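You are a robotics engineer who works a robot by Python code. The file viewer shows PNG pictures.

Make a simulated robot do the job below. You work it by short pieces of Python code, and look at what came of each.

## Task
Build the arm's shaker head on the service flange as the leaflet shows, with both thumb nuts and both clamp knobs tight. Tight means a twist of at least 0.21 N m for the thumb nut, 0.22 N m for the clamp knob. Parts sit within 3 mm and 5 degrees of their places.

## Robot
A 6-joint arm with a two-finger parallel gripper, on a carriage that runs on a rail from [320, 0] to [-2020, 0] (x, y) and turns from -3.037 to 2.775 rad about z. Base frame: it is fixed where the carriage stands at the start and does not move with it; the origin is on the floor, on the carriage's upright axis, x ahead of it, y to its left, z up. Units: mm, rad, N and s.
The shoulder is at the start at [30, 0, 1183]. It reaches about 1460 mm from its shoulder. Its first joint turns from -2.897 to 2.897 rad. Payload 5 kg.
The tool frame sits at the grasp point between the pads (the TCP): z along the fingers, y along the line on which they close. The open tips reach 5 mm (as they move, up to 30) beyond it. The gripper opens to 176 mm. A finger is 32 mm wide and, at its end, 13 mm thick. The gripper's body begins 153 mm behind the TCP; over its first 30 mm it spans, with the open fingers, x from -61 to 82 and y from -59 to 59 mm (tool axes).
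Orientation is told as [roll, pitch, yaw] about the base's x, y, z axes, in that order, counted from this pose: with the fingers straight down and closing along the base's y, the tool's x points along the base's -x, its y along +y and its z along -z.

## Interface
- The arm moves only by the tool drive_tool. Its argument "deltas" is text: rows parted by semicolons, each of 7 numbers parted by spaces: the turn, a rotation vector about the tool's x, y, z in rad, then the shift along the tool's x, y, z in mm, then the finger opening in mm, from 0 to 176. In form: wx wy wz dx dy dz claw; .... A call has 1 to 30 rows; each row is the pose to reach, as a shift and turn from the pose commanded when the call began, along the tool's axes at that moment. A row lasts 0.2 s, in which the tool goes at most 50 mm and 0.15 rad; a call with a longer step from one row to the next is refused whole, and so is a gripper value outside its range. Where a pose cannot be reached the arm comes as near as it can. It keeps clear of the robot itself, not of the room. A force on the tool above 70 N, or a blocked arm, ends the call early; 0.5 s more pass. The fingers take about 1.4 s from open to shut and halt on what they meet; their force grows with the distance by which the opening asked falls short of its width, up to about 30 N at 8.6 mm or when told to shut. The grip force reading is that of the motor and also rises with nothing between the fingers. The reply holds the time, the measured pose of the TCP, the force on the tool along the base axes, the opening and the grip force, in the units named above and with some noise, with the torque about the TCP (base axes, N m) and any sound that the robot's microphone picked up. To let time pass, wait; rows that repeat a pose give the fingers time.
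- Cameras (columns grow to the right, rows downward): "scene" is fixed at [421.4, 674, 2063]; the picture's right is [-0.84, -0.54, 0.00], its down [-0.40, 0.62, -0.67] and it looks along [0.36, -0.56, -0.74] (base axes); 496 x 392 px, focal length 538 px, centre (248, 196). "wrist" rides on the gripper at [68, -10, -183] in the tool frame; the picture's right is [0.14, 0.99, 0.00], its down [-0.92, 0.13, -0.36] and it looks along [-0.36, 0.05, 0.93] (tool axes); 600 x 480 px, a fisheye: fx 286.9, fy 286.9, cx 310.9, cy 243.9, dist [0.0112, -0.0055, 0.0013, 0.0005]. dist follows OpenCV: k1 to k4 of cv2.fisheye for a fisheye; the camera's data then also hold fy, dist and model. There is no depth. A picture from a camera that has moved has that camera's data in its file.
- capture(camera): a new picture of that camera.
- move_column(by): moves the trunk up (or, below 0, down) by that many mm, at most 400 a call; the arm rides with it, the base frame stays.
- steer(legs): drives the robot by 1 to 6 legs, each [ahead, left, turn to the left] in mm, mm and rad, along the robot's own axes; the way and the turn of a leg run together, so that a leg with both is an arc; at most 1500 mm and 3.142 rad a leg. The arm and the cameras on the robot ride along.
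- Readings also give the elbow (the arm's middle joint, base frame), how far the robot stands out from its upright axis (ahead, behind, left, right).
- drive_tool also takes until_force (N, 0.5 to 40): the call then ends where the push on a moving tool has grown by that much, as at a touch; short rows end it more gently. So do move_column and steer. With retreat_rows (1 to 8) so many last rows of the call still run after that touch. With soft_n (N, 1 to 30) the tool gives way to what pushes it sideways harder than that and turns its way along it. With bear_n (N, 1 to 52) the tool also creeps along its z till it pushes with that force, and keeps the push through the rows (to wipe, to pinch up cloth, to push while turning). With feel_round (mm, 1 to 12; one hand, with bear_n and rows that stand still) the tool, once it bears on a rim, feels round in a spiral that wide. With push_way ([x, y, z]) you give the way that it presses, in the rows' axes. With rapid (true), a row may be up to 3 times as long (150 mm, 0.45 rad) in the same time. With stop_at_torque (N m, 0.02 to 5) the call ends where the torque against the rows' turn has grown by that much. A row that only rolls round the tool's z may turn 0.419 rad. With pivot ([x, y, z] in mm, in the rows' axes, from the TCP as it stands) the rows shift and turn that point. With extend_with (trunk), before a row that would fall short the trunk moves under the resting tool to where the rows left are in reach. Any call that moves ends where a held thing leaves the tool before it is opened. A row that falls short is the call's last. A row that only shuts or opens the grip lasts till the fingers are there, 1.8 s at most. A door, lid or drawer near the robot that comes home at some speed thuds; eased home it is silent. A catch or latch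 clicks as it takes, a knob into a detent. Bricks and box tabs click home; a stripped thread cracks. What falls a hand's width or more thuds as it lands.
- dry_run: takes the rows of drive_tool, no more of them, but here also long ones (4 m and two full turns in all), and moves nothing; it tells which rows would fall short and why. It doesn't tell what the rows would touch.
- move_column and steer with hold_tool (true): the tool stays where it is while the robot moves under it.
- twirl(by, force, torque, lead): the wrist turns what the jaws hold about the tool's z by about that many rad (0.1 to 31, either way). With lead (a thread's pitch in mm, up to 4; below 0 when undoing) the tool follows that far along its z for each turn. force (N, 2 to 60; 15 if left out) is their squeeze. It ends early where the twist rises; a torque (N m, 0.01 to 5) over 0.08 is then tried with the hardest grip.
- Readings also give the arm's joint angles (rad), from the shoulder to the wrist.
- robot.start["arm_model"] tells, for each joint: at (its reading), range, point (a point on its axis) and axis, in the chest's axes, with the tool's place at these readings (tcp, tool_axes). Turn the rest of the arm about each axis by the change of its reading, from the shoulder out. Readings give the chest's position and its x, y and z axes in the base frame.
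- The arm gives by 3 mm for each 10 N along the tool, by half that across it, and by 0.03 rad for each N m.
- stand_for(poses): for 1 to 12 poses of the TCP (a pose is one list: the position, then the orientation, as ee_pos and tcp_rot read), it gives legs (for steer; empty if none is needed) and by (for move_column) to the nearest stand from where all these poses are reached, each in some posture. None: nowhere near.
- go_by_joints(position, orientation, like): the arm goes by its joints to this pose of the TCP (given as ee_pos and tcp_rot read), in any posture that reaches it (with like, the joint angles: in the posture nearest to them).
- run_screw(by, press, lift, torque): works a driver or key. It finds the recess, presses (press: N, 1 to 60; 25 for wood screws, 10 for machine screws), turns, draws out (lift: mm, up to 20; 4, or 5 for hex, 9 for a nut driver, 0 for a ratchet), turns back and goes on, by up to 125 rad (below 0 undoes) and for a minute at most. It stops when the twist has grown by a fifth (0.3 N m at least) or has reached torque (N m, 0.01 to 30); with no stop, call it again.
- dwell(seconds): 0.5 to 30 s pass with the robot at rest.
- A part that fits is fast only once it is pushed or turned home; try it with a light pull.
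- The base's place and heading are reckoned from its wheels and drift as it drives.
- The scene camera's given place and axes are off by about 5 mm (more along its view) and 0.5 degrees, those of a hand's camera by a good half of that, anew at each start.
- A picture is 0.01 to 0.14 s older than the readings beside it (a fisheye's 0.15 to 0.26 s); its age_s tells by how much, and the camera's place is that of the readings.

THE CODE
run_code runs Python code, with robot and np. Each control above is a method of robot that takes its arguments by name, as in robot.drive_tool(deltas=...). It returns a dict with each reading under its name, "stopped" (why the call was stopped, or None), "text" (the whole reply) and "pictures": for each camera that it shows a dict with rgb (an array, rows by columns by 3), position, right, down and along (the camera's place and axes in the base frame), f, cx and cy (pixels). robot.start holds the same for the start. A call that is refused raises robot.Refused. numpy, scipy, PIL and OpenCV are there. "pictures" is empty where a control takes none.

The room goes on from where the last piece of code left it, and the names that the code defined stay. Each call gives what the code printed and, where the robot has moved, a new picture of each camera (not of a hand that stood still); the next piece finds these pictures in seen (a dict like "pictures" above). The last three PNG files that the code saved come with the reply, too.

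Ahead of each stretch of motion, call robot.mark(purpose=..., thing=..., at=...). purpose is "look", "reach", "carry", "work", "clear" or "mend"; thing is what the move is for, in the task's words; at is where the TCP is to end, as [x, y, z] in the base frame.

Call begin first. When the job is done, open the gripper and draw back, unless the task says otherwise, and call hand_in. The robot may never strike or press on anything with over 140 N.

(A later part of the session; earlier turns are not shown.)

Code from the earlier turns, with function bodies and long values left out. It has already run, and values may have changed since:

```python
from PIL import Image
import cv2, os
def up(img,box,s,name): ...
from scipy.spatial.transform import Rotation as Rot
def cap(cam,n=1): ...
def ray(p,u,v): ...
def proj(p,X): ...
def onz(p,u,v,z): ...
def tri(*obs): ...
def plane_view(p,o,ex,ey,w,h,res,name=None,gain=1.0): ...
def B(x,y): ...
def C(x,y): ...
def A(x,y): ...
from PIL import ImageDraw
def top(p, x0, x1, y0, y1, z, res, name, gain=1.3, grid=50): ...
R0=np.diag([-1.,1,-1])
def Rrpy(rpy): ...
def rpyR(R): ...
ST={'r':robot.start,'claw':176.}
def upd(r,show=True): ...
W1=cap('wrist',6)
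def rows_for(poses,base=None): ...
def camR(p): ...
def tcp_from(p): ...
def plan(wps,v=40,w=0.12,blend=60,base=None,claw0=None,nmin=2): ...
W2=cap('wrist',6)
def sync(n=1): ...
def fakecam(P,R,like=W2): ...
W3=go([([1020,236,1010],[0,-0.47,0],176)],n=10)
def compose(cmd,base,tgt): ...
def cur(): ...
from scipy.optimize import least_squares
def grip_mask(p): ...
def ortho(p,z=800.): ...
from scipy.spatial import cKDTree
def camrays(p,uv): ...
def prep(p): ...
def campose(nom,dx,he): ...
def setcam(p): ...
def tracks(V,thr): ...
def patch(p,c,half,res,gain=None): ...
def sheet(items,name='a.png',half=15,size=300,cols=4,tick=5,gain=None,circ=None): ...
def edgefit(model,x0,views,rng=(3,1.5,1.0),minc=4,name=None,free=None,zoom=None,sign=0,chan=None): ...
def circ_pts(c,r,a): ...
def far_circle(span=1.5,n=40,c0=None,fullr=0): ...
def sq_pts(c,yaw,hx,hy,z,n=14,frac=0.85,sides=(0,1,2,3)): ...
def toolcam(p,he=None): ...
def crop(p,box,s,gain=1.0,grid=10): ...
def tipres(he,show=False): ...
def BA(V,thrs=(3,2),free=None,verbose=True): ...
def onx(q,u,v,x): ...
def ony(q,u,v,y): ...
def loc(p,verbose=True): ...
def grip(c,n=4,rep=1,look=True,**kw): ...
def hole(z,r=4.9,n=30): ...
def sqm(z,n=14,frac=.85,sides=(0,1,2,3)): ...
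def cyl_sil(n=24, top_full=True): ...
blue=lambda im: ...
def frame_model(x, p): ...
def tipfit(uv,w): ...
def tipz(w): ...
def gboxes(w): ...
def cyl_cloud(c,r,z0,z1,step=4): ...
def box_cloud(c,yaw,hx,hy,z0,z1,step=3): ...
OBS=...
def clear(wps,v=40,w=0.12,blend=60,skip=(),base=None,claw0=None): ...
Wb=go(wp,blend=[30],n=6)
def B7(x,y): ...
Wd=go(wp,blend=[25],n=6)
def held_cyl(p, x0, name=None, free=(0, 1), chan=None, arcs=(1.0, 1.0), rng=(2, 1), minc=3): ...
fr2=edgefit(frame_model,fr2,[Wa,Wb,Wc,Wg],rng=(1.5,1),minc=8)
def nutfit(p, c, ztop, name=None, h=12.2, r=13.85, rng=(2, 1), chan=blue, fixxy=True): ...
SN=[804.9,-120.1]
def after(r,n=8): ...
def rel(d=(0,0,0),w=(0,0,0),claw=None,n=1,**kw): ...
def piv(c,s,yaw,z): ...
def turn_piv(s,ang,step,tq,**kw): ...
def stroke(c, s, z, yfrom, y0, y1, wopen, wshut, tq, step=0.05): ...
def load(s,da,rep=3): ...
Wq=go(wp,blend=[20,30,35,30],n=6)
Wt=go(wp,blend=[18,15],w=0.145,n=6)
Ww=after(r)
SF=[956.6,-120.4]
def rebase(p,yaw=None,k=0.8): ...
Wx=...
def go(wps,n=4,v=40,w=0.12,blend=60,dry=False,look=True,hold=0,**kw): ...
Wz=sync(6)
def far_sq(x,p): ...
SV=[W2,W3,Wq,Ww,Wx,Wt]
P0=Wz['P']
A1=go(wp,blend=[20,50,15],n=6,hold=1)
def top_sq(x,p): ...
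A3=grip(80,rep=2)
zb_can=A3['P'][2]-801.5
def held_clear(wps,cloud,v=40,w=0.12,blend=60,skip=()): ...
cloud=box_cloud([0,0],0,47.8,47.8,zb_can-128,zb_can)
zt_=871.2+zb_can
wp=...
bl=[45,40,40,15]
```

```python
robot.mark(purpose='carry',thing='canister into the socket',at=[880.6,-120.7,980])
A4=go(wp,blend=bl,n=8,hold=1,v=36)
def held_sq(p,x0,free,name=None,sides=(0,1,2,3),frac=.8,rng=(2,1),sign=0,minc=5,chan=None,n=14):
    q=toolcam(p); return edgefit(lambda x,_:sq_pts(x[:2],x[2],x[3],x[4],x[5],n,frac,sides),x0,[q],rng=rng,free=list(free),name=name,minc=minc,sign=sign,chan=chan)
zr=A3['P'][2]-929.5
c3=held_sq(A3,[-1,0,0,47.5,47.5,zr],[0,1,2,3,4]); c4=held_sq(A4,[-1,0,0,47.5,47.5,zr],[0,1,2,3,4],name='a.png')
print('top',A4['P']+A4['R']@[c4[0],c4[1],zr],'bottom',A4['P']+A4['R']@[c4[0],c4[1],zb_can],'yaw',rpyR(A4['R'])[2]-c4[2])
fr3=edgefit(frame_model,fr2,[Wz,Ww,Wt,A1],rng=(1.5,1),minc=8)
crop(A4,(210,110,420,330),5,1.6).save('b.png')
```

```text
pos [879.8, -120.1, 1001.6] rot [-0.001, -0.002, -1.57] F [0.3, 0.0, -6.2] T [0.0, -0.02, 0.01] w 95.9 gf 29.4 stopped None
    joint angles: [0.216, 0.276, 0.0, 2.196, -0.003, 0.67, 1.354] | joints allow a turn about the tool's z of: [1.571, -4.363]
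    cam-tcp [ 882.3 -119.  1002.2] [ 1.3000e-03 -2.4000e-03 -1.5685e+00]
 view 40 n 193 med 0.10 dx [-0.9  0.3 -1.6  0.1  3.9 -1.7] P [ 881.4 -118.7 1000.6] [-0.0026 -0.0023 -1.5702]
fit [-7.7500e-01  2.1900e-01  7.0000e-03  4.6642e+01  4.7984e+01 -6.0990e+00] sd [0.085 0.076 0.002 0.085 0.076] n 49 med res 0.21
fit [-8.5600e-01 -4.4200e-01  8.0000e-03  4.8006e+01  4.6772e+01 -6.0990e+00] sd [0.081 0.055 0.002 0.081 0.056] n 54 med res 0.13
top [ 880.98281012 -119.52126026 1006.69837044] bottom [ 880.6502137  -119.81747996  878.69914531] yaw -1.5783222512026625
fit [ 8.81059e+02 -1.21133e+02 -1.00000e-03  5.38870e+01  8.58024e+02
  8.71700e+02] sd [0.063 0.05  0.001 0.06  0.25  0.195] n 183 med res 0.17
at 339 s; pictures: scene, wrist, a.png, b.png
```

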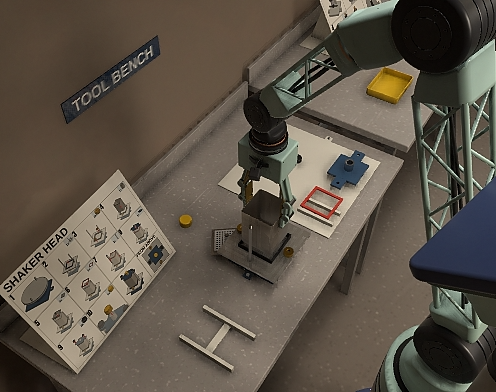

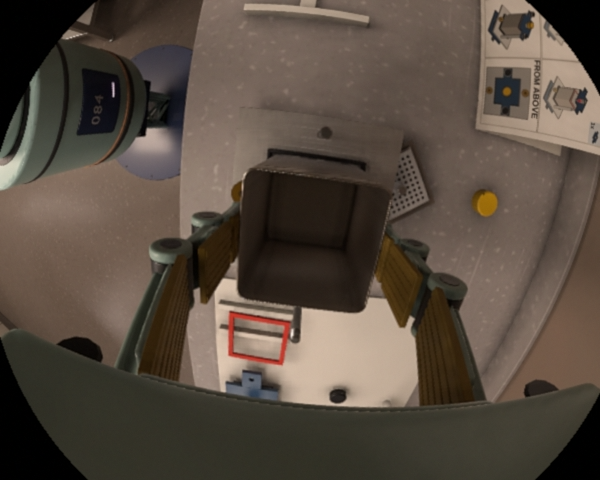

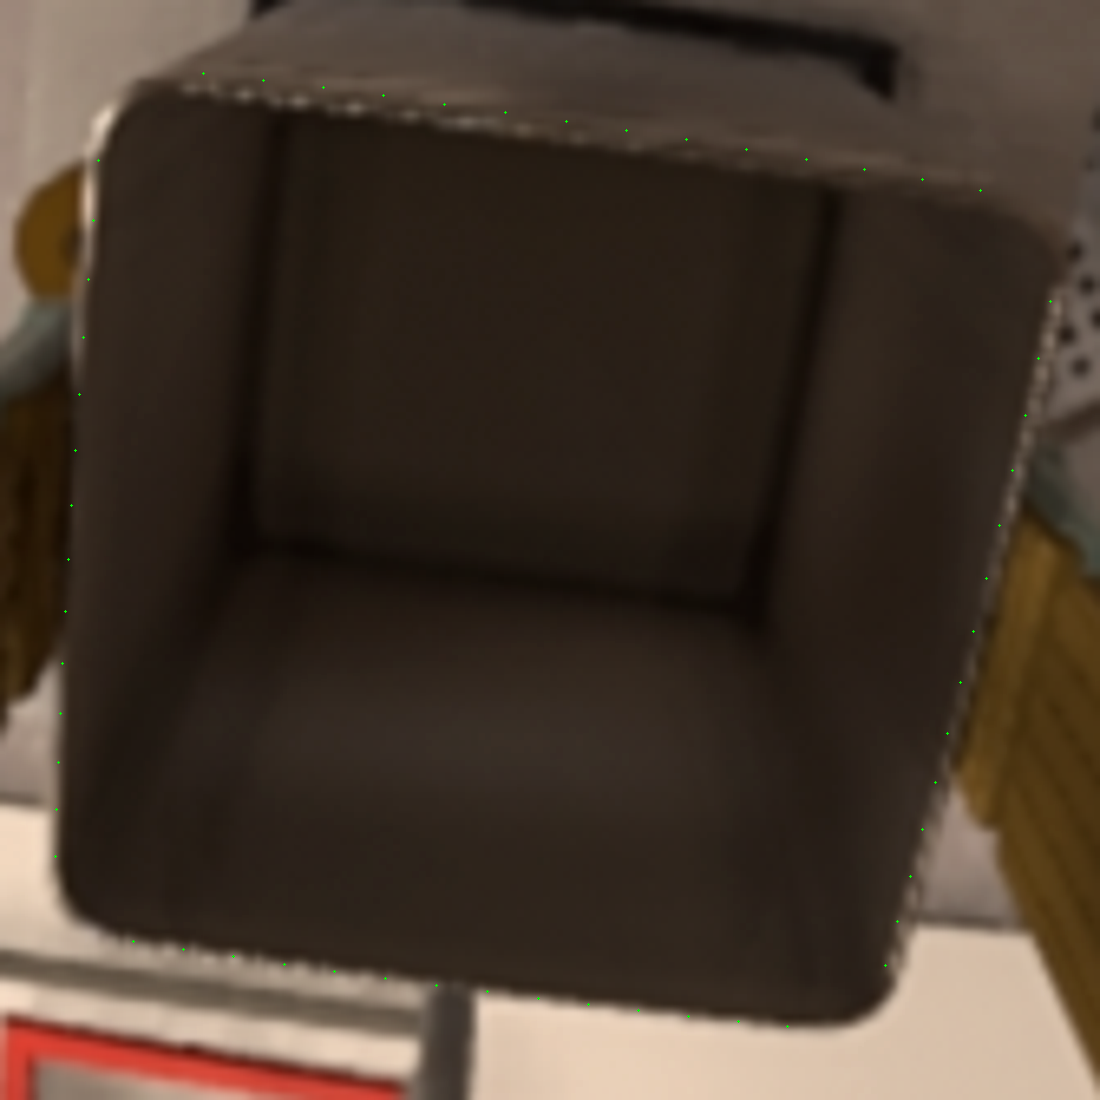

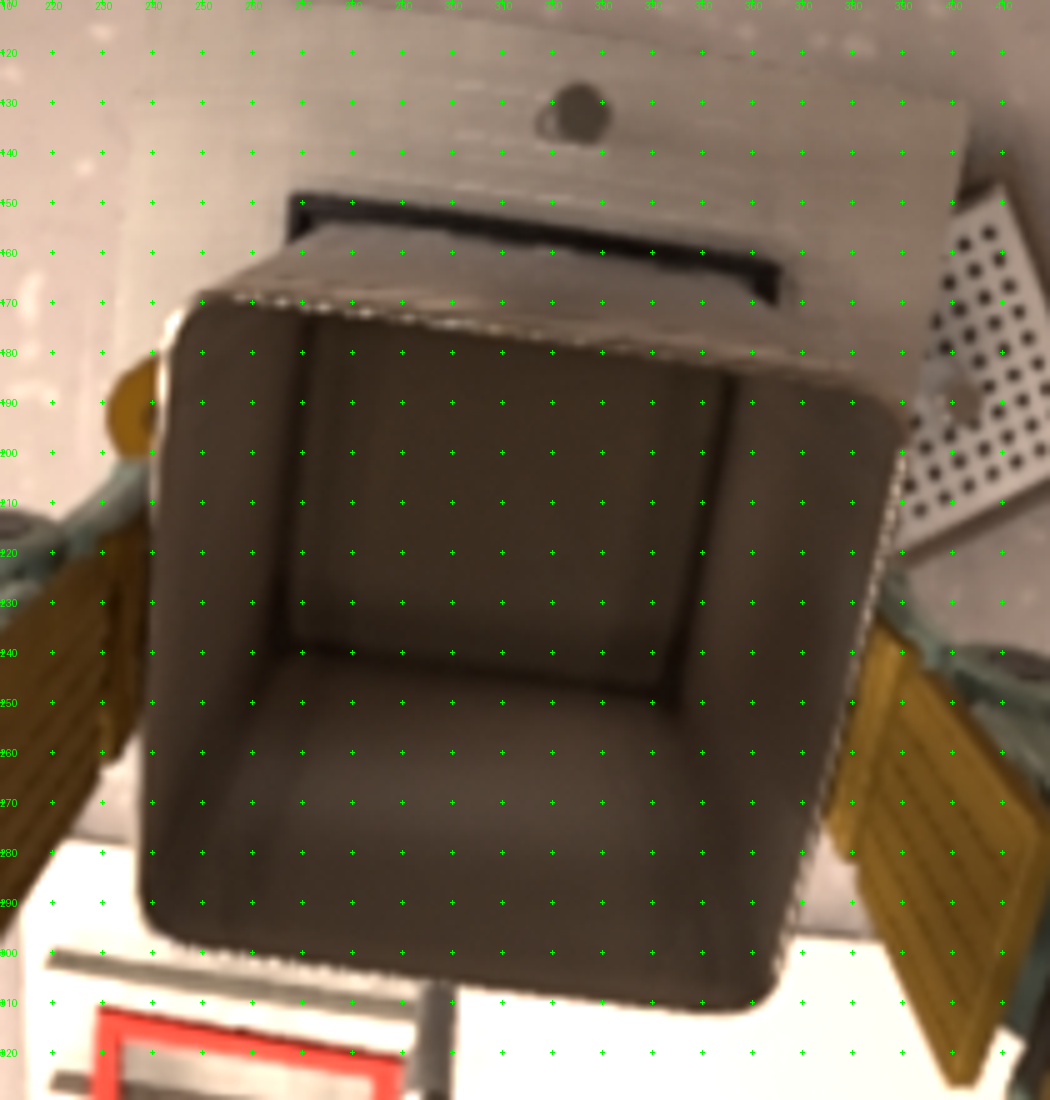

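```python
c0=ST['cmd'][0]; print(c0)
tx=[c0[0]-0.2,c0[1]-1.3]
A5=go([([*tx,c0[2]-3],[0,0,-1.570],80),([*tx,c0[2]-27],[0,0,-1.570],80)],v=3,blend=1.5,until_force=9,n=6)
c5=held_sq(A5,[-1,0,0,47.5,47.5,zr],[0,1,2,3,4])
print('bottom',A5['P']+A5['R']@[c5[0],c5[1],zb_can])
crop(A5,(210,110,420,330),5,1.6).save('b.png')
```

```text
[ 880.3        -121.5        1000.10124945]
pos [879.4, -122.1, 975.1] rot [-0.001, 0.0, -1.569] F [-0.1, -0.6, 0.2] T [-0.48, 0.09, -0.12] w 95.9 gf 29.1 stopped None
    joint angles: [0.222, 0.311, 0.0, 2.218, 0.0, 0.614, 1.344] | joints allow a turn about the tool's z of: [1.571, -4.363]
    cam-tcp [ 882.  -121.2  975.7] [-1.0000e-03  4.0000e-04 -1.5675e+00]
 view 41 n 194 med 0.10 dx [-1.2  0.3 -0.1 -3.  -1.9 -1.9] P [ 880.9 -120.9  975.5] [ 9.0000e-04 -2.6000e-03 -1.5694e+00]
fit [-1.0190e+00  2.2900e-01  4.0000e-03  4.7953e+01  4.7460e+01 -6.0990e+00] sd [0.083 0.081 0.003 0.082 0.079] n 45 med res 0.18
bottom [ 881.23579251 -122.18504496  853.6310014 ]
at 341 s; pictures: scene, wrist, b.png
```

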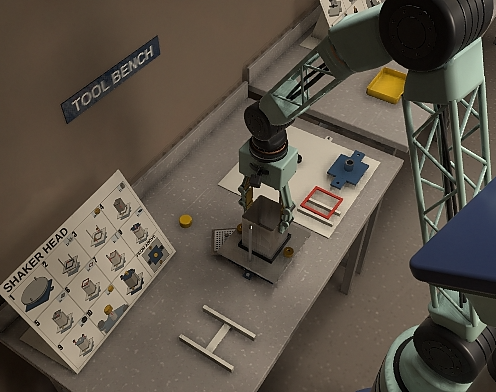

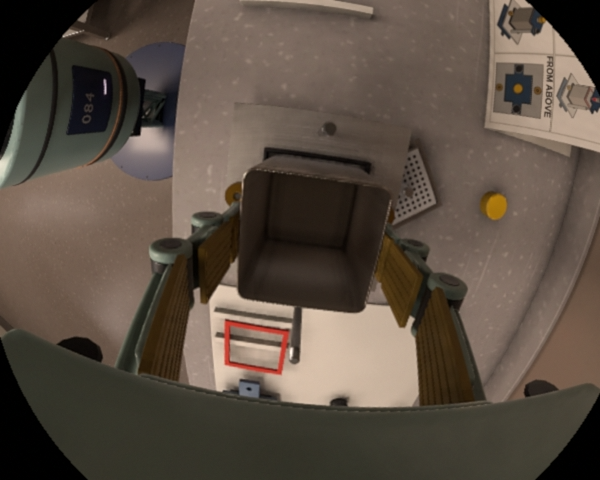

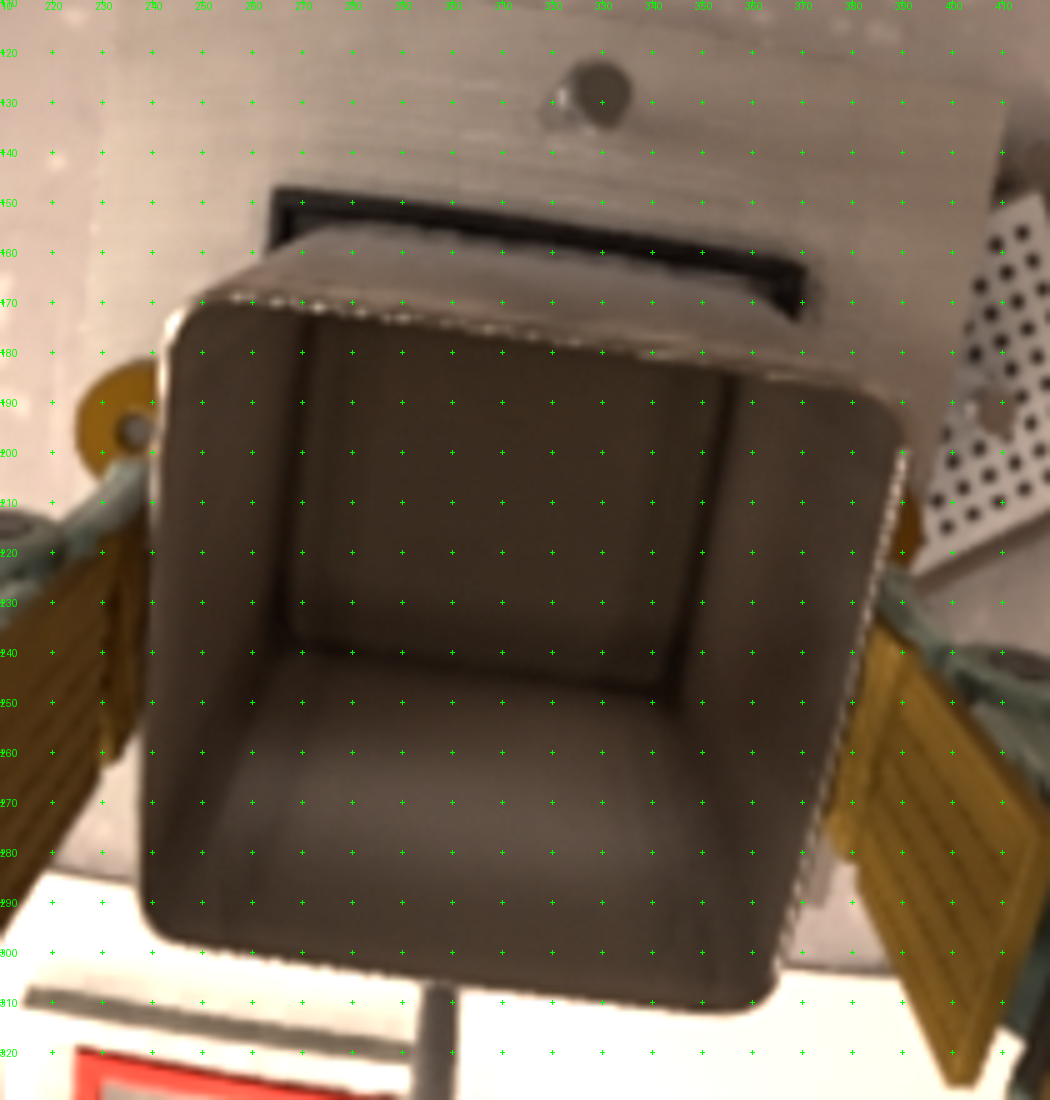

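```python
robot.mark(purpose='work',thing='press the canister home in its socket',at=[880.9,-121,975])
c0=ST['cmd'][0]
A6=go([([c0[0],c0[1]+0.4,c0[2]-3.5],[0,0,-1.570],80)],v=2,n=6,hold=1)
def mat_model(x,p): return sq_pts(x[:2],x[2],x[3],x[4],x[5],20,.9)
m_=edgefit(mat_model,[952,-462,0,200,190,802],[W1,A1,A3,Wb,Wt,Wq,Wd],rng=(3,1.5,1),minc=8)
```

```text
pos [879.6, -121.8, 974.9] rot [-0.001, -0.002, -1.569] F [-0.4, 2.3, 8.9] T [0.36, -0.03, 0.19] w 95.9 gf 29.5 stopped None
    joint angles: [0.22, 0.311, 0.0, 2.218, -0.005, 0.614, 1.351] | joints allow a turn about the tool's z of: [1.571, -4.363]
    cam-tcp [ 883.2 -121.8  976. ] [-1.0000e-04 -3.4000e-03 -1.5689e+00]
 view 42 n 199 med 0.11 dx [-1.6  0.7 -0.5  0.2 -0.6  0.5] P [ 881.6 -121.1  975.5] [ 4.0000e-04 -3.2000e-03 -1.5684e+00]
fit [ 9.49909e+02 -4.60576e+02 -1.00000e-03  1.99716e+02  1.89747e+02
  8.04222e+02] sd [0.067 0.071 0.    0.083 0.068 0.122] n 364 med res 0.10
at 342 s; pictures: scene, wrist
```

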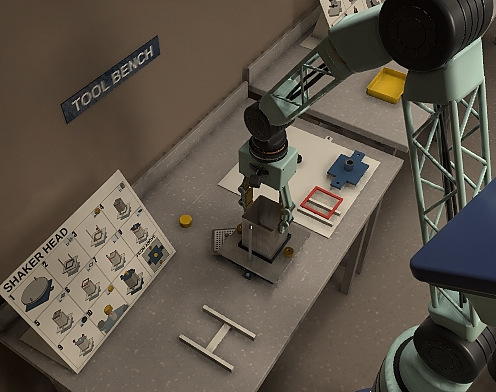

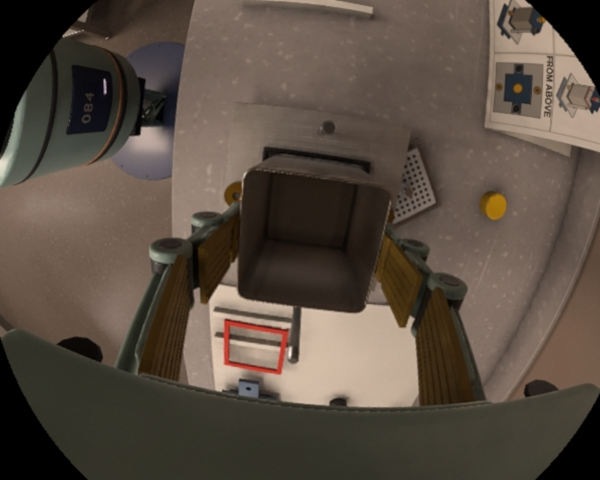

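```python
def sieve_pts(x,ij):
    R=Rot.from_euler('xyz',x[3:6]).as_matrix(); return x[:3]+(np.c_[ij*x[6],np.zeros(len(ij))])@R.T
IJ=np.array([(i,j) for i in range(-4,5) for j in range(-4,5) if max(abs(i),abs(j))>1 or abs(i)+abs(j)>1],float)
def dark_blobs(p,sig=1.0):
    g=np.log(p['rgbf'].mean(2)+5).astype(np.float32); hp=cv2.GaussianBlur(g,(0,0),sig*2.2)-cv2.GaussianBlur(g,(0,0),sig*.8)
    pk=(hp==cv2.dilate(hp,np.ones((3,3))))&(hp>0.05); yy,xx=np.nonzero(pk); k=(yy>2)&(xx>2)&(yy<477)&(xx<597); yy,xx=yy[k],xx[k]
    gx=(hp[yy,xx+1]-hp[yy,xx-1])/2; gy=(hp[yy+1,xx]-hp[yy-1,xx])/2
    hxx=hp[yy,xx+1]+hp[yy,xx-1]-2*hp[yy,xx]; hyy=hp[yy+1,xx]+hp[yy-1,xx]-2*hp[yy,xx]; hxy=(hp[yy+1,xx+1]+hp[yy-1,xx-1]-hp[yy+1,xx-1]-hp[yy-1,xx+1])/4
    det=hxx*hyy-hxy**2; k=det>0.15*(hxx+hyy)**2
    return np.stack([xx-(hyy*gx-hxy*gy)/det,yy-(hxx*gy-hxy*gx)/det],1)[k]
def sievefit(x0,views,free=range(7),thr=(2,1.2,0.8),verbose=True):
    x=np.array(x0,float); free=list(free); Bs=[dark_blobs(p) for p in views]; Ts=[cKDTree(b) for b in Bs]
    for t in thr:
        M=[]
        for p,b,T in zip(views,Bs,Ts):
            d,i=T.query(proj(p,sieve_pts(x,IJ))); k=d<t; M.append((p,IJ[k],b[i[k]]))
        def f(z):
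            y=x.copy(); y[free]=z; return np.concatenate([(proj(p,sieve_pts(y,ij))-uv).ravel() for p,ij,uv in M if len(ij)])
        s_=least_squares(f,x[free],loss='cauchy',f_scale=.2); x[free]=s_.x
    if verbose: print('sieve',np.round(x,3),'sd',np.round(np.sqrt(np.diag(np.linalg.inv(s_.jac.T@s_.jac)))*.15,3),[len(m[1]) for m in M],'med %.2f'%np.median(abs(f(s_.x))))
    return x
# start from three holes picked in the top view of W2 (z 818)
k=140/500.; f_=lambda u,v:np.array([992+70-v*k,-98+70-u*k,818])
hA,hB,hC=f_(266,109),f_(85,229),f_(389,283)
print(hA,hB,hC,np.linalg.norm(hA-hB)/8,np.linalg.norm(hA-hC)/8)
x0=np.r_[(hB+hC)/2,0,0,np.arctan2(*(hA-hC)[1::-1]),7.55]
x1=sievefit(x0,[W2],free=[0,1,3,4,5,6],thr=(2.5,1.5,1))
SVX=sievefit(x1,[W2,W3,Wq,Ww,Wx,A5],thr=(2.5,2,1.2,0.8))
Rs=Rot.from_euler('xyz',SVX[3:6]).as_matrix(); print('normal',Rs[:,2])
def sv_view(p,h,half=60,res=0.24):
    o=SVX[:3]+Rs[:,2]*h+Rs[:,0]*half+Rs[:,1]*half
    im=plane_view(p,o,-Rs[:,1],-Rs[:,0],2*half,2*half,res,None,1.6); I=Image.fromarray(im); D=ImageDraw.Draw(I); m=half/res
    for k in np.arange(-55,56,5): D.line([(m+k/res,m-2),(m+k/res,m+2)],fill=(0,255,0)); D.line([(m-2,m+k/res),(m+2,m+k/res)],fill=(0,255,0))
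    return np.array(I)
T_=[sv_view(p,0) for p in (W2,W3,Wq,Ww,A1,A5)]
Image.fromarray(np.vstack([np.hstack(T_[:3]),np.hstack(T_[3:])])).save('a.png')
T_=[sv_view(p,20,20,0.08) for p in (W2,W3,Wq,Ww,Wx,A5)]
Image.fromarray(np.vstack([np.hstack(T_[:3]),np.hstack(T_[3:])])).save('b.png')
```

```text
[1031.48 -102.48  818.  ] [997.88 -51.8  818.  ] [ 982.76 -136.92  818.  ] 7.60080423376369 7.457957159973504
sieve [ 9.90501e+02 -9.40690e+01  8.18000e+02  5.30000e-02  7.50000e-02
  6.04000e-01  7.67100e+00] sd [0.04  0.039 0.005 0.005 0.002 0.011] [58] med 0.05
sieve [ 9.89269e+02 -9.43610e+01  8.21115e+02  5.10000e-02  7.20000e-02
  6.03000e-01  7.59600e+00] sd [0.018 0.015 0.038 0.001 0.002 0.001 0.004] [57, 62, 44, 45, 33, 40] med 0.06
normal [ 8.80109914e-02 -9.41080971e-04  9.96119059e-01]
at 342 s; pictures: a.png, b.png
```

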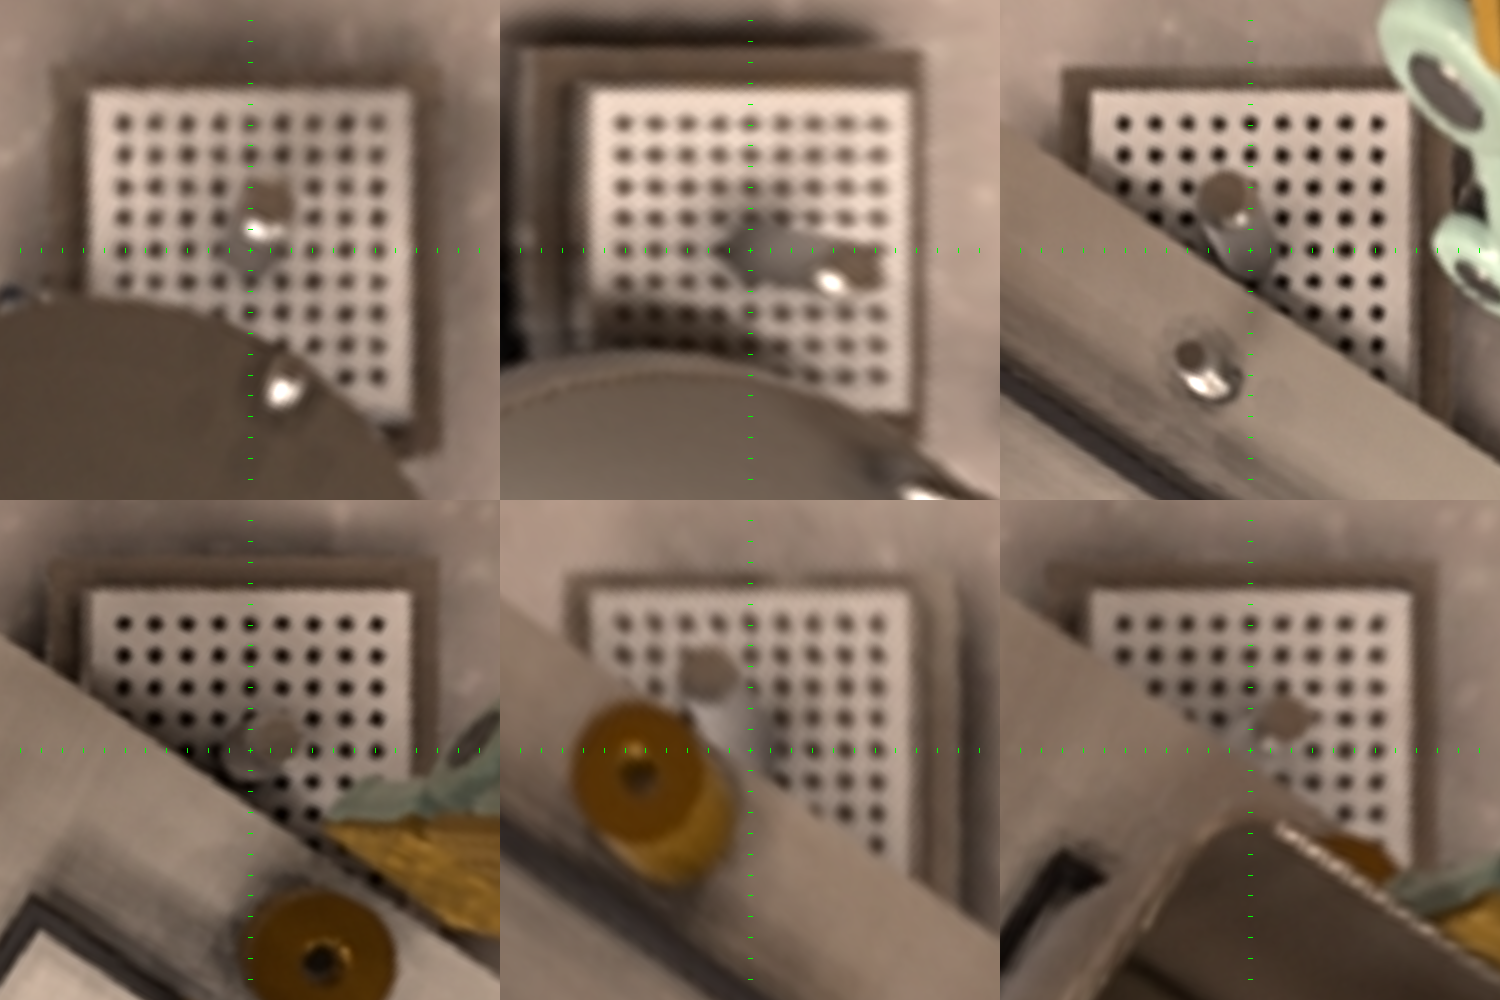

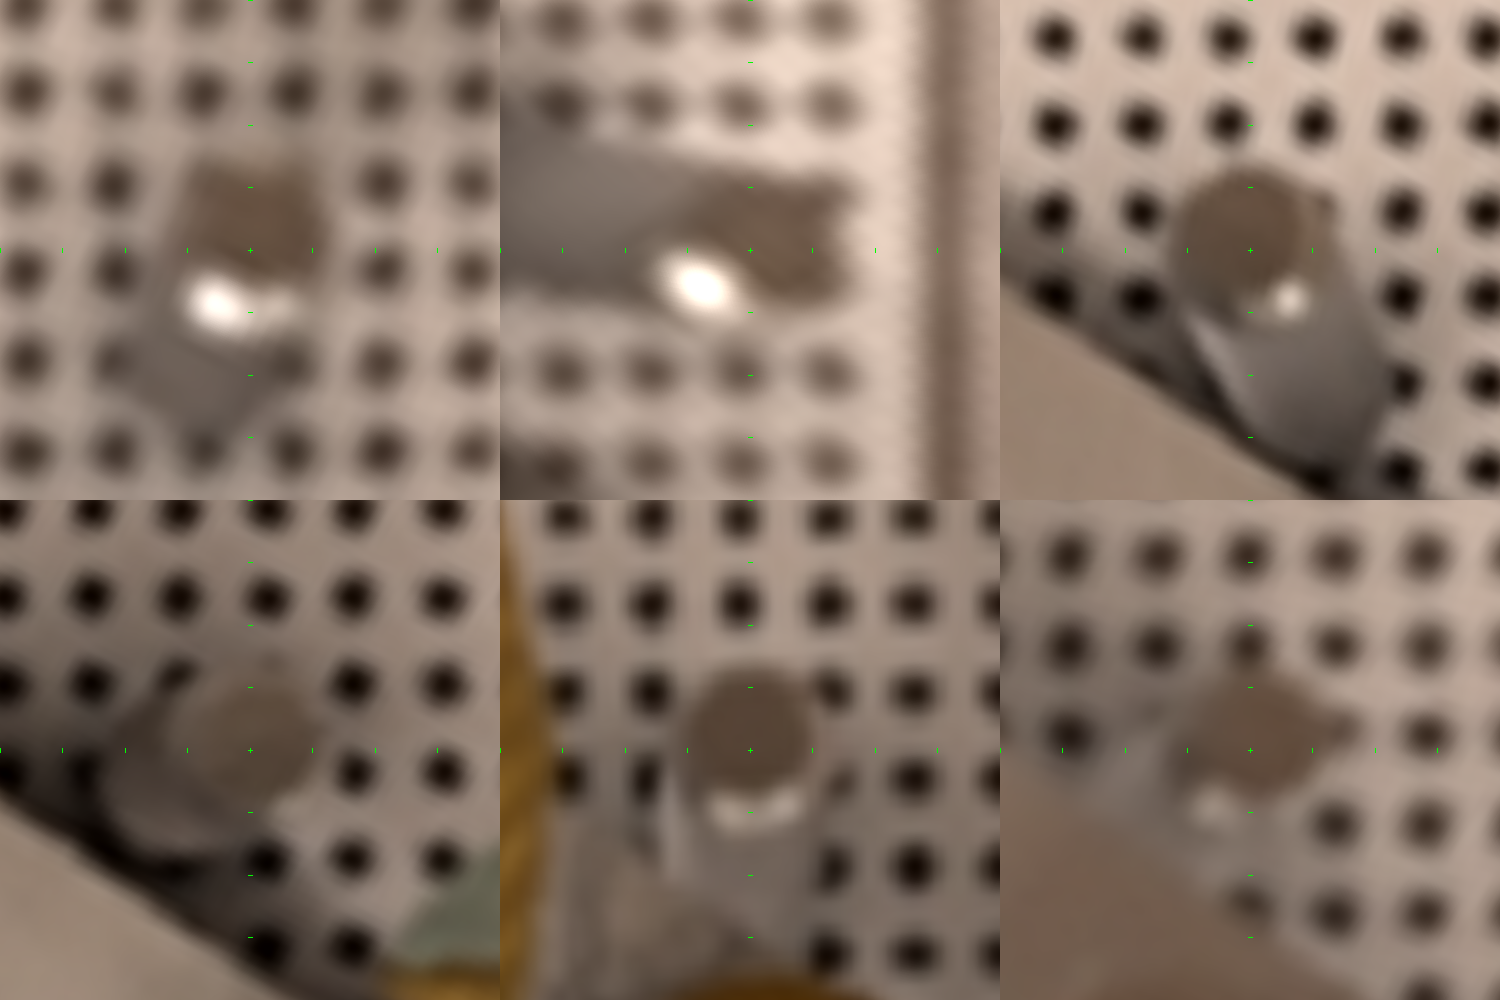

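```python
OBS['can']=box_cloud([880.9,-121],0,48,48,858,981.5)
OBS['cap']=cyl_cloud([1135,-90],18,800,822); OBS.pop('sieve')
nS=Rs[:,2]; pit=np.arcsin(nS[0]); exS=np.array([np.cos(pit),0,-np.sin(pit)])
G=SVX[:3]+nS*32.5+exS*5; print(G)
c0=ST['cmd'][0]
wp=[([c0[0],c0[1],1040],[0,0,-1.57],112),([1010,-96,1045],[0,pit,-0.3],40),(G+nS*110,[0,pit,0],32),(G+nS*38,[0,pit,0],32)]
bl=[30,45,20]
clear(wp,blend=bl,claw0=112)
clear([(G,[0,pit,0],32)],base=(G+nS*38,Rrpy([0,pit,0])),claw0=32)
robot.mark(purpose='clear',thing='canister',at=[c0[0],c0[1],1040])
grip(112,look=False)
robot.mark(purpose='reach',thing='sieve, by its knob',at=list(G))
A7=go(wp,blend=bl,n=8,hold=1)
s7=sievefit(SVX,[A7],free=[0,1,5])
crop(A7,(220,130,400,330),5,1.6).save('b.png')
```

```text
[997.11018285 -94.39179785 853.04921795]
19 rows {'rodR': (np.float64(41.2), 'row', 6, 'box', 3), 'plate': (np.float64(8.9), 'row', 18, 'box', 0), 'frame': (np.float64(47.3), 'row', 18, 'box', 0), 'nut2': (np.float64(11.3), 'row', 18, 'box', 3), 'can': (np.float64(7.2), 'row', 0, 'box', 0)}
2 rows {'rodR': (np.float64(53.7), 'row', 1, 'box', 7), 'rodL': (np.float64(41.3), 'row', 1, 'box', 7), 'plate': (np.float64(3.9), 'row', 1, 'box', 1), 'frame': (np.float64(43.1), 'row', 1, 'box', 1), 'nut2': (np.float64(7.2), 'row', 1, 'box', 4), 'can': (np.float64(31.1), 'row', 1, 'box', 6)}
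pos [880.6, -121.4, 976.7] rot [-0.001, -0.002, -1.57] F [-0.5, -0.2, 0.8] T [-0.01, 0.01, -0.03] w 112.3 gf 0.1 stopped None
    mean force: [-0.56, -0.17, -1.35] | joint angles: [0.218, 0.311, 0.0, 2.217, -0.005, 0.614, 1.353] | joints allow a turn about the tool's z of: [1.571, -4.363]
pos [1001.6, -92.7, 890.9] rot [0.003, 0.088, 0.003] F [0.2, 0.0, -0.4] T [0.01, 0.0, 0.02] w 32.3 gf 0.0 stopped None
    joint angles: [0.134, 0.571, 0.0, 1.97, -0.016, 0.688, -0.127] | joints allow a turn about the tool's z of: [3.142, -2.793]
    cam-tcp [1000.5  -93.7  890.5] [0.0027 0.0904 0.0041]
 view 43 n 155 med 0.10 dx [ 1.2  0.5 -0.4  2.   0.  -0.2] P [1001.7  -93.2  890.1] [0.0047 0.0904 0.004 ]
sieve [ 9.89204e+02 -9.43420e+01  8.21115e+02  5.10000e-02  7.20000e-02
  6.03000e-01  7.59600e+00] sd [0.032 0.034 0.001] [39] med 0.08
at 348 s; pictures: scene, wrist, b.png
```

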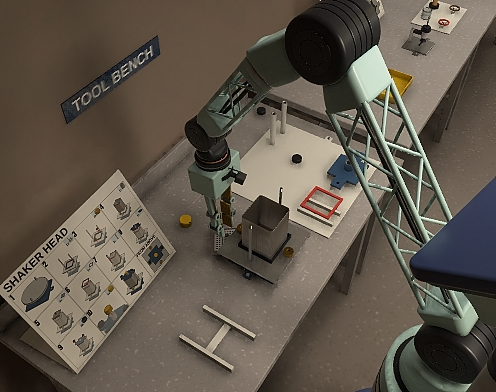

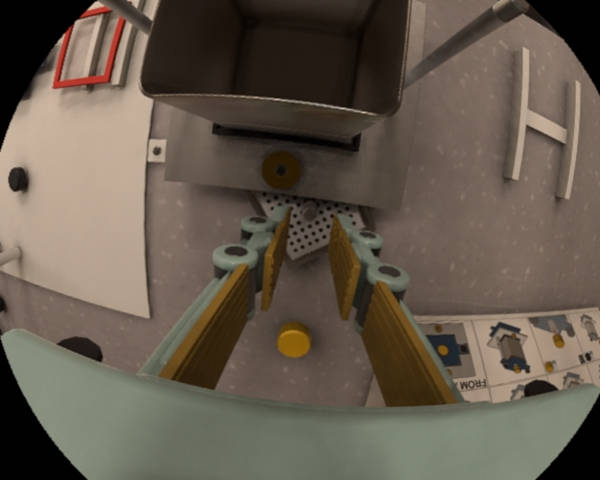

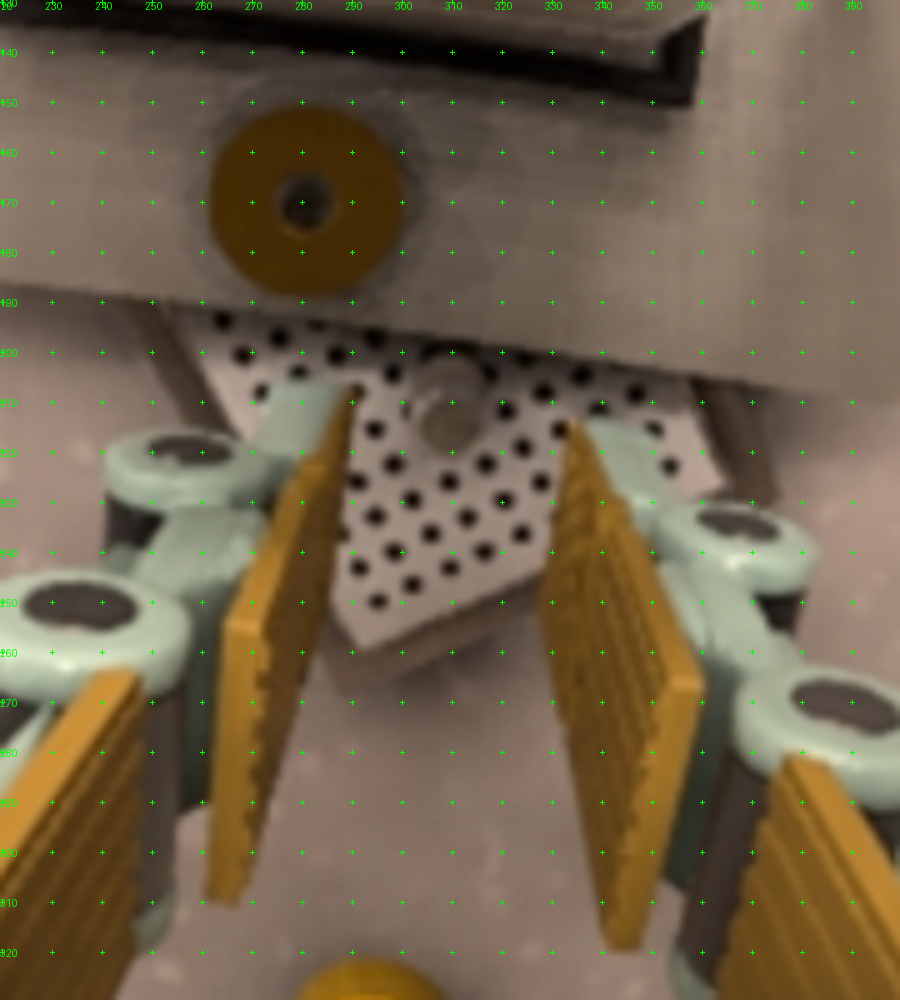

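```python
Gc=G-[0.6,1.3,-0.6]
A8=go([(Gc,[-0.002,pit,0],32)],v=10,until_force=4,n=4)
assert not ST['r']['stopped']
A9=grip(2,rep=2); loc(A9)
s9=sievefit(SVX,[A9],free=[0,1,2,3,4,5])
crop(A9,(220,130,400,330),5,1.6).save('b.png')
```

```text
pos [996.2, -94.1, 853.6] rot [-0.003, 0.085, 0.002] F [-0.5, 1.0, -0.6] T [0.03, -0.01, 0.0] w 32.3 gf 0.1 stopped None
    joint angles: [0.134, 0.611, 0.0, 2.002, -0.028, 0.614, -0.115] | joints allow a turn about the tool's z of: [3.142, -2.793]
    cam-tcp [995.7 -94.4 854.5] [-0.0023  0.0877  0.0038]
 view 44 n 122 med 0.09 dx [ 0.9 -0.9 -0.  -0.3 -1.2 -0.8] P [996.5 -95.3 854.5] [-0.0026  0.0866  0.003 ]
pos [996.2, -94.2, 853.6] rot [-0.005, 0.085, 0.002] F [0.8, -0.5, -0.1] T [-0.02, 0.01, -0.01] w 13.8 gf 29.9 stopped None
    mean force: [0.06, -0.16, 0.26] | joint angles: [0.133, 0.611, 0.0, 2.002, -0.03, 0.614, -0.113] | joints allow a turn about the tool's z of: [3.142, -2.793]
    cam-tcp [995.7 -94.5 854.4] [-0.0028  0.0877  0.0037]
 view 45 n 133 med 0.09 dx [ 0.7 -0.3 -0.6 -0.3 -1.7 -1.1] P [996.4 -94.9 853.8] [-0.0031  0.086   0.0026]
sieve [ 9.89049e+02 -9.48700e+01  8.21113e+02  1.40000e-02  7.20000e-02
  5.99000e-01  7.59600e+00] sd [0.152 0.11  0.462 0.017 0.019 0.004] [14] med 0.09
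at 351 s; pictures: scene, wrist, b.png
```

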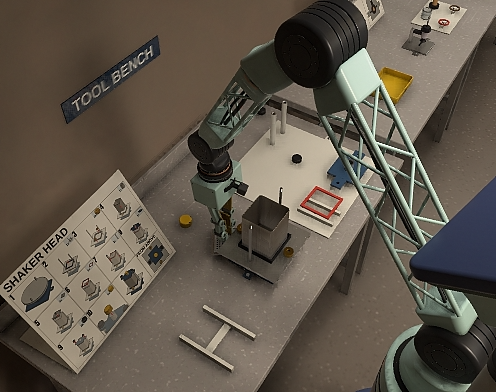

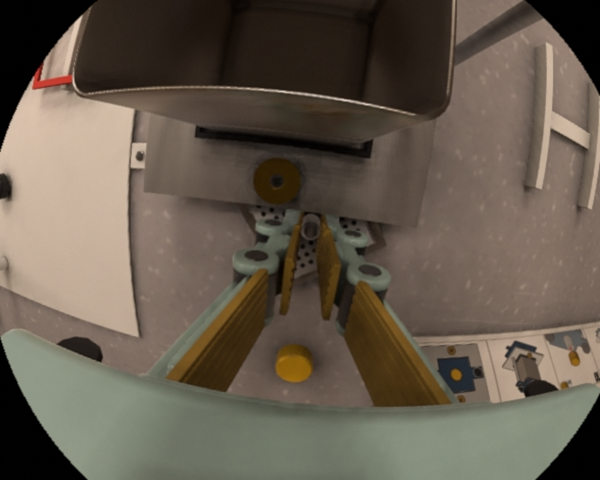

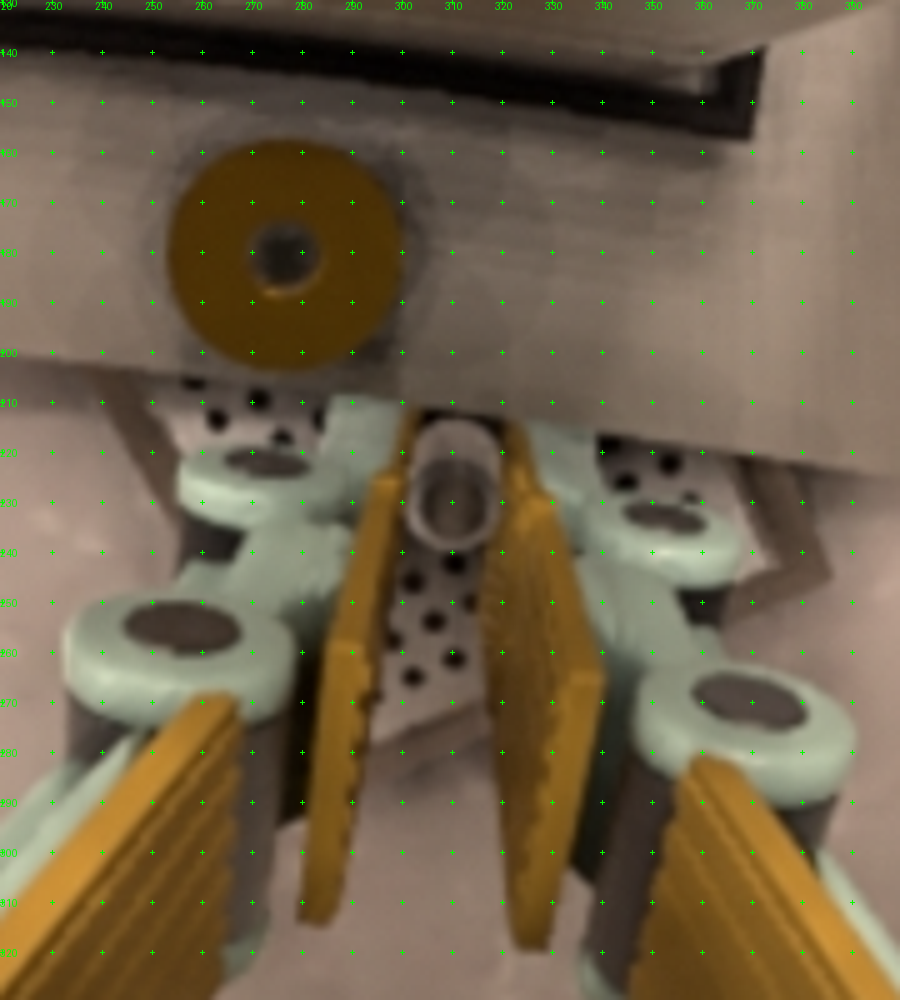

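```python
robot.mark(purpose='carry',thing='sieve onto the canister',at=[885,-124,1020])
OBS['flange']=np.vstack([cyl_cloud([881.2,-119.5],rr,837,849) for rr in (84,70,56)])
# sieve cloud in the tool frame
cl=box_cloud([0,0],0,48,48,-17,0); cloudS=((SVX[:3]+cl@Rs.T)-A9['P'])@A9['R']
wp=[(Gc+[2,0,4],[0,pit,0],2),(Gc+[24,0,6],[0,pit,-0.05],2),(Gc+[52,0,12],[0,0.05,-0.6],2),(Gc+[54,0,60],[0,0,-0.6],2)]
bl=[2,10,10]
clear(wp,blend=bl,claw0=14,v=14); held_clear(wp,cloudS,blend=bl,v=14)
A10=go(wp,blend=bl,v=14,until_force=6,n=6)
```

```text
12 rows {'rodR': (np.float64(53.9), 'row', 0, 'box', 7), 'rodL': (np.float64(42.2), 'row', 0, 'box', 7), 'plate': (np.float64(5.0), 'row', 0, 'box', 1), 'frame': (np.float64(43.0), 'row', 0, 'box', 1), 'nut2': (np.float64(6.9), 'row', 0, 'box', 4), 'can': (np.float64(32.4), 'row', 0, 'box', 6), 'cap': (np.float64(53.5), 'row', 7, 'box', 0), 'flange': (np.float64(14.1), 'row', 0, 'box', 3)}
held {'plate': (np.float64(15.1), 5), 'frame': (np.float64(26.0), 2), 'nut2': (np.float64(26.9), 3), 'can': (np.float64(26.5), 1), 'cap': (np.float64(25.1), 7), 'flange': (np.float64(4.1), 3)}
pos [1050.0, -95.9, 912.8] rot [-0.003, -0.002, -0.603] F [0.6, 0.5, -1.1] T [-0.06, -0.02, -0.03] w 13.8 gf 30.0 stopped None
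    joint angles: [0.131, 0.564, 0.0, 1.911, -0.005, 0.668, 0.473] | joints allow a turn about the tool's z of: [2.443, -3.491]
    cam-tcp [1051.1  -95.2  913.4] [-0.0027 -0.0011 -0.5999]
 view 46 n 118 med 0.09 dx [-0.3 -0.  -2.1  8.6  0.7  0. ] P [1050.8  -95.2  911.4] [ 0.004   0.0043 -0.5999]
at 355 s; pictures: scene, wrist
```

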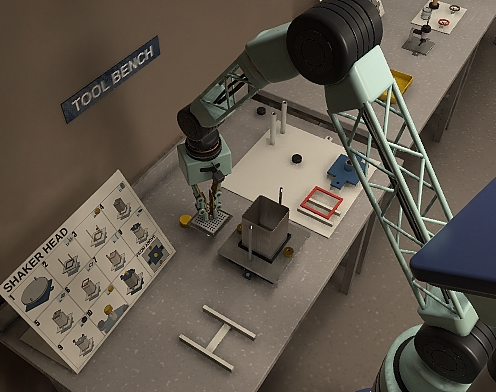

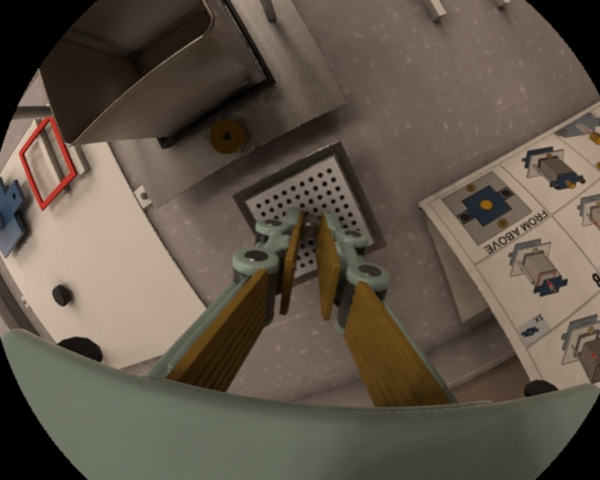

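```python
e=rpyR(A10['R']); Rr=A10['R']@A9['R'].T@Rs; c=A10['P']+A10['R']@(A9['R'].T@(np.array([989.1,-94.8,821.1])-A9['P']))
x0=np.r_[c,Rot.from_matrix(Rr).as_euler('xyz'),7.596]
s10=sievefit(x0,[A10],free=range(6),thr=(2.5,1.5,1))
R10=Rot.from_euler('xyz',s10[3:6]).as_matrix()
SIT=(A10['R'].T@(s10[:3]-A10['P']),A10['R'].T@R10); print('in tool',SIT[0],Rot.from_matrix(R0@SIT[1]).as_euler('xyz'))
def rim_model(x,p):
    A_,B_=sq_pts([0,0],0,x[0],x[0],x[1],14,.85); return s10[:3]+A_@R10.T,s10[:3]+B_@R10.T
edgefit(rim_model,[47,-3],[A10],rng=(2.5,1.5),name='a.png')
cn=edgefit(top_sq,[880.9,-121,0,47.8,981.5],[A7,A8,A10],rng=(2,1),minc=6,free=[0,1,2,4],name='b.png')
```

```text
sieve [ 1.047194e+03 -9.252500e+01  8.782460e+02  6.000000e-03  2.000000e-03
 -1.000000e-03  7.596000e+00] sd [0.054 0.035 0.215 0.006 0.005 0.001] [43] med 0.06
in tool [4.29211746e+00 1.74630865e-02 3.31253910e+01] [-4.09723395e-05  9.37423879e-04  5.98504510e-01]
fit [47.266 -4.351] sd [0.105 0.32 ] n 45 med res 0.35
fit [ 8.80661e+02 -1.20996e+02 -2.00000e-03  4.78000e+01  9.81649e+02] sd [0.032 0.04  0.001 0.067] n 70 med res 0.18
at 355 s; pictures: a.png, b.png
```

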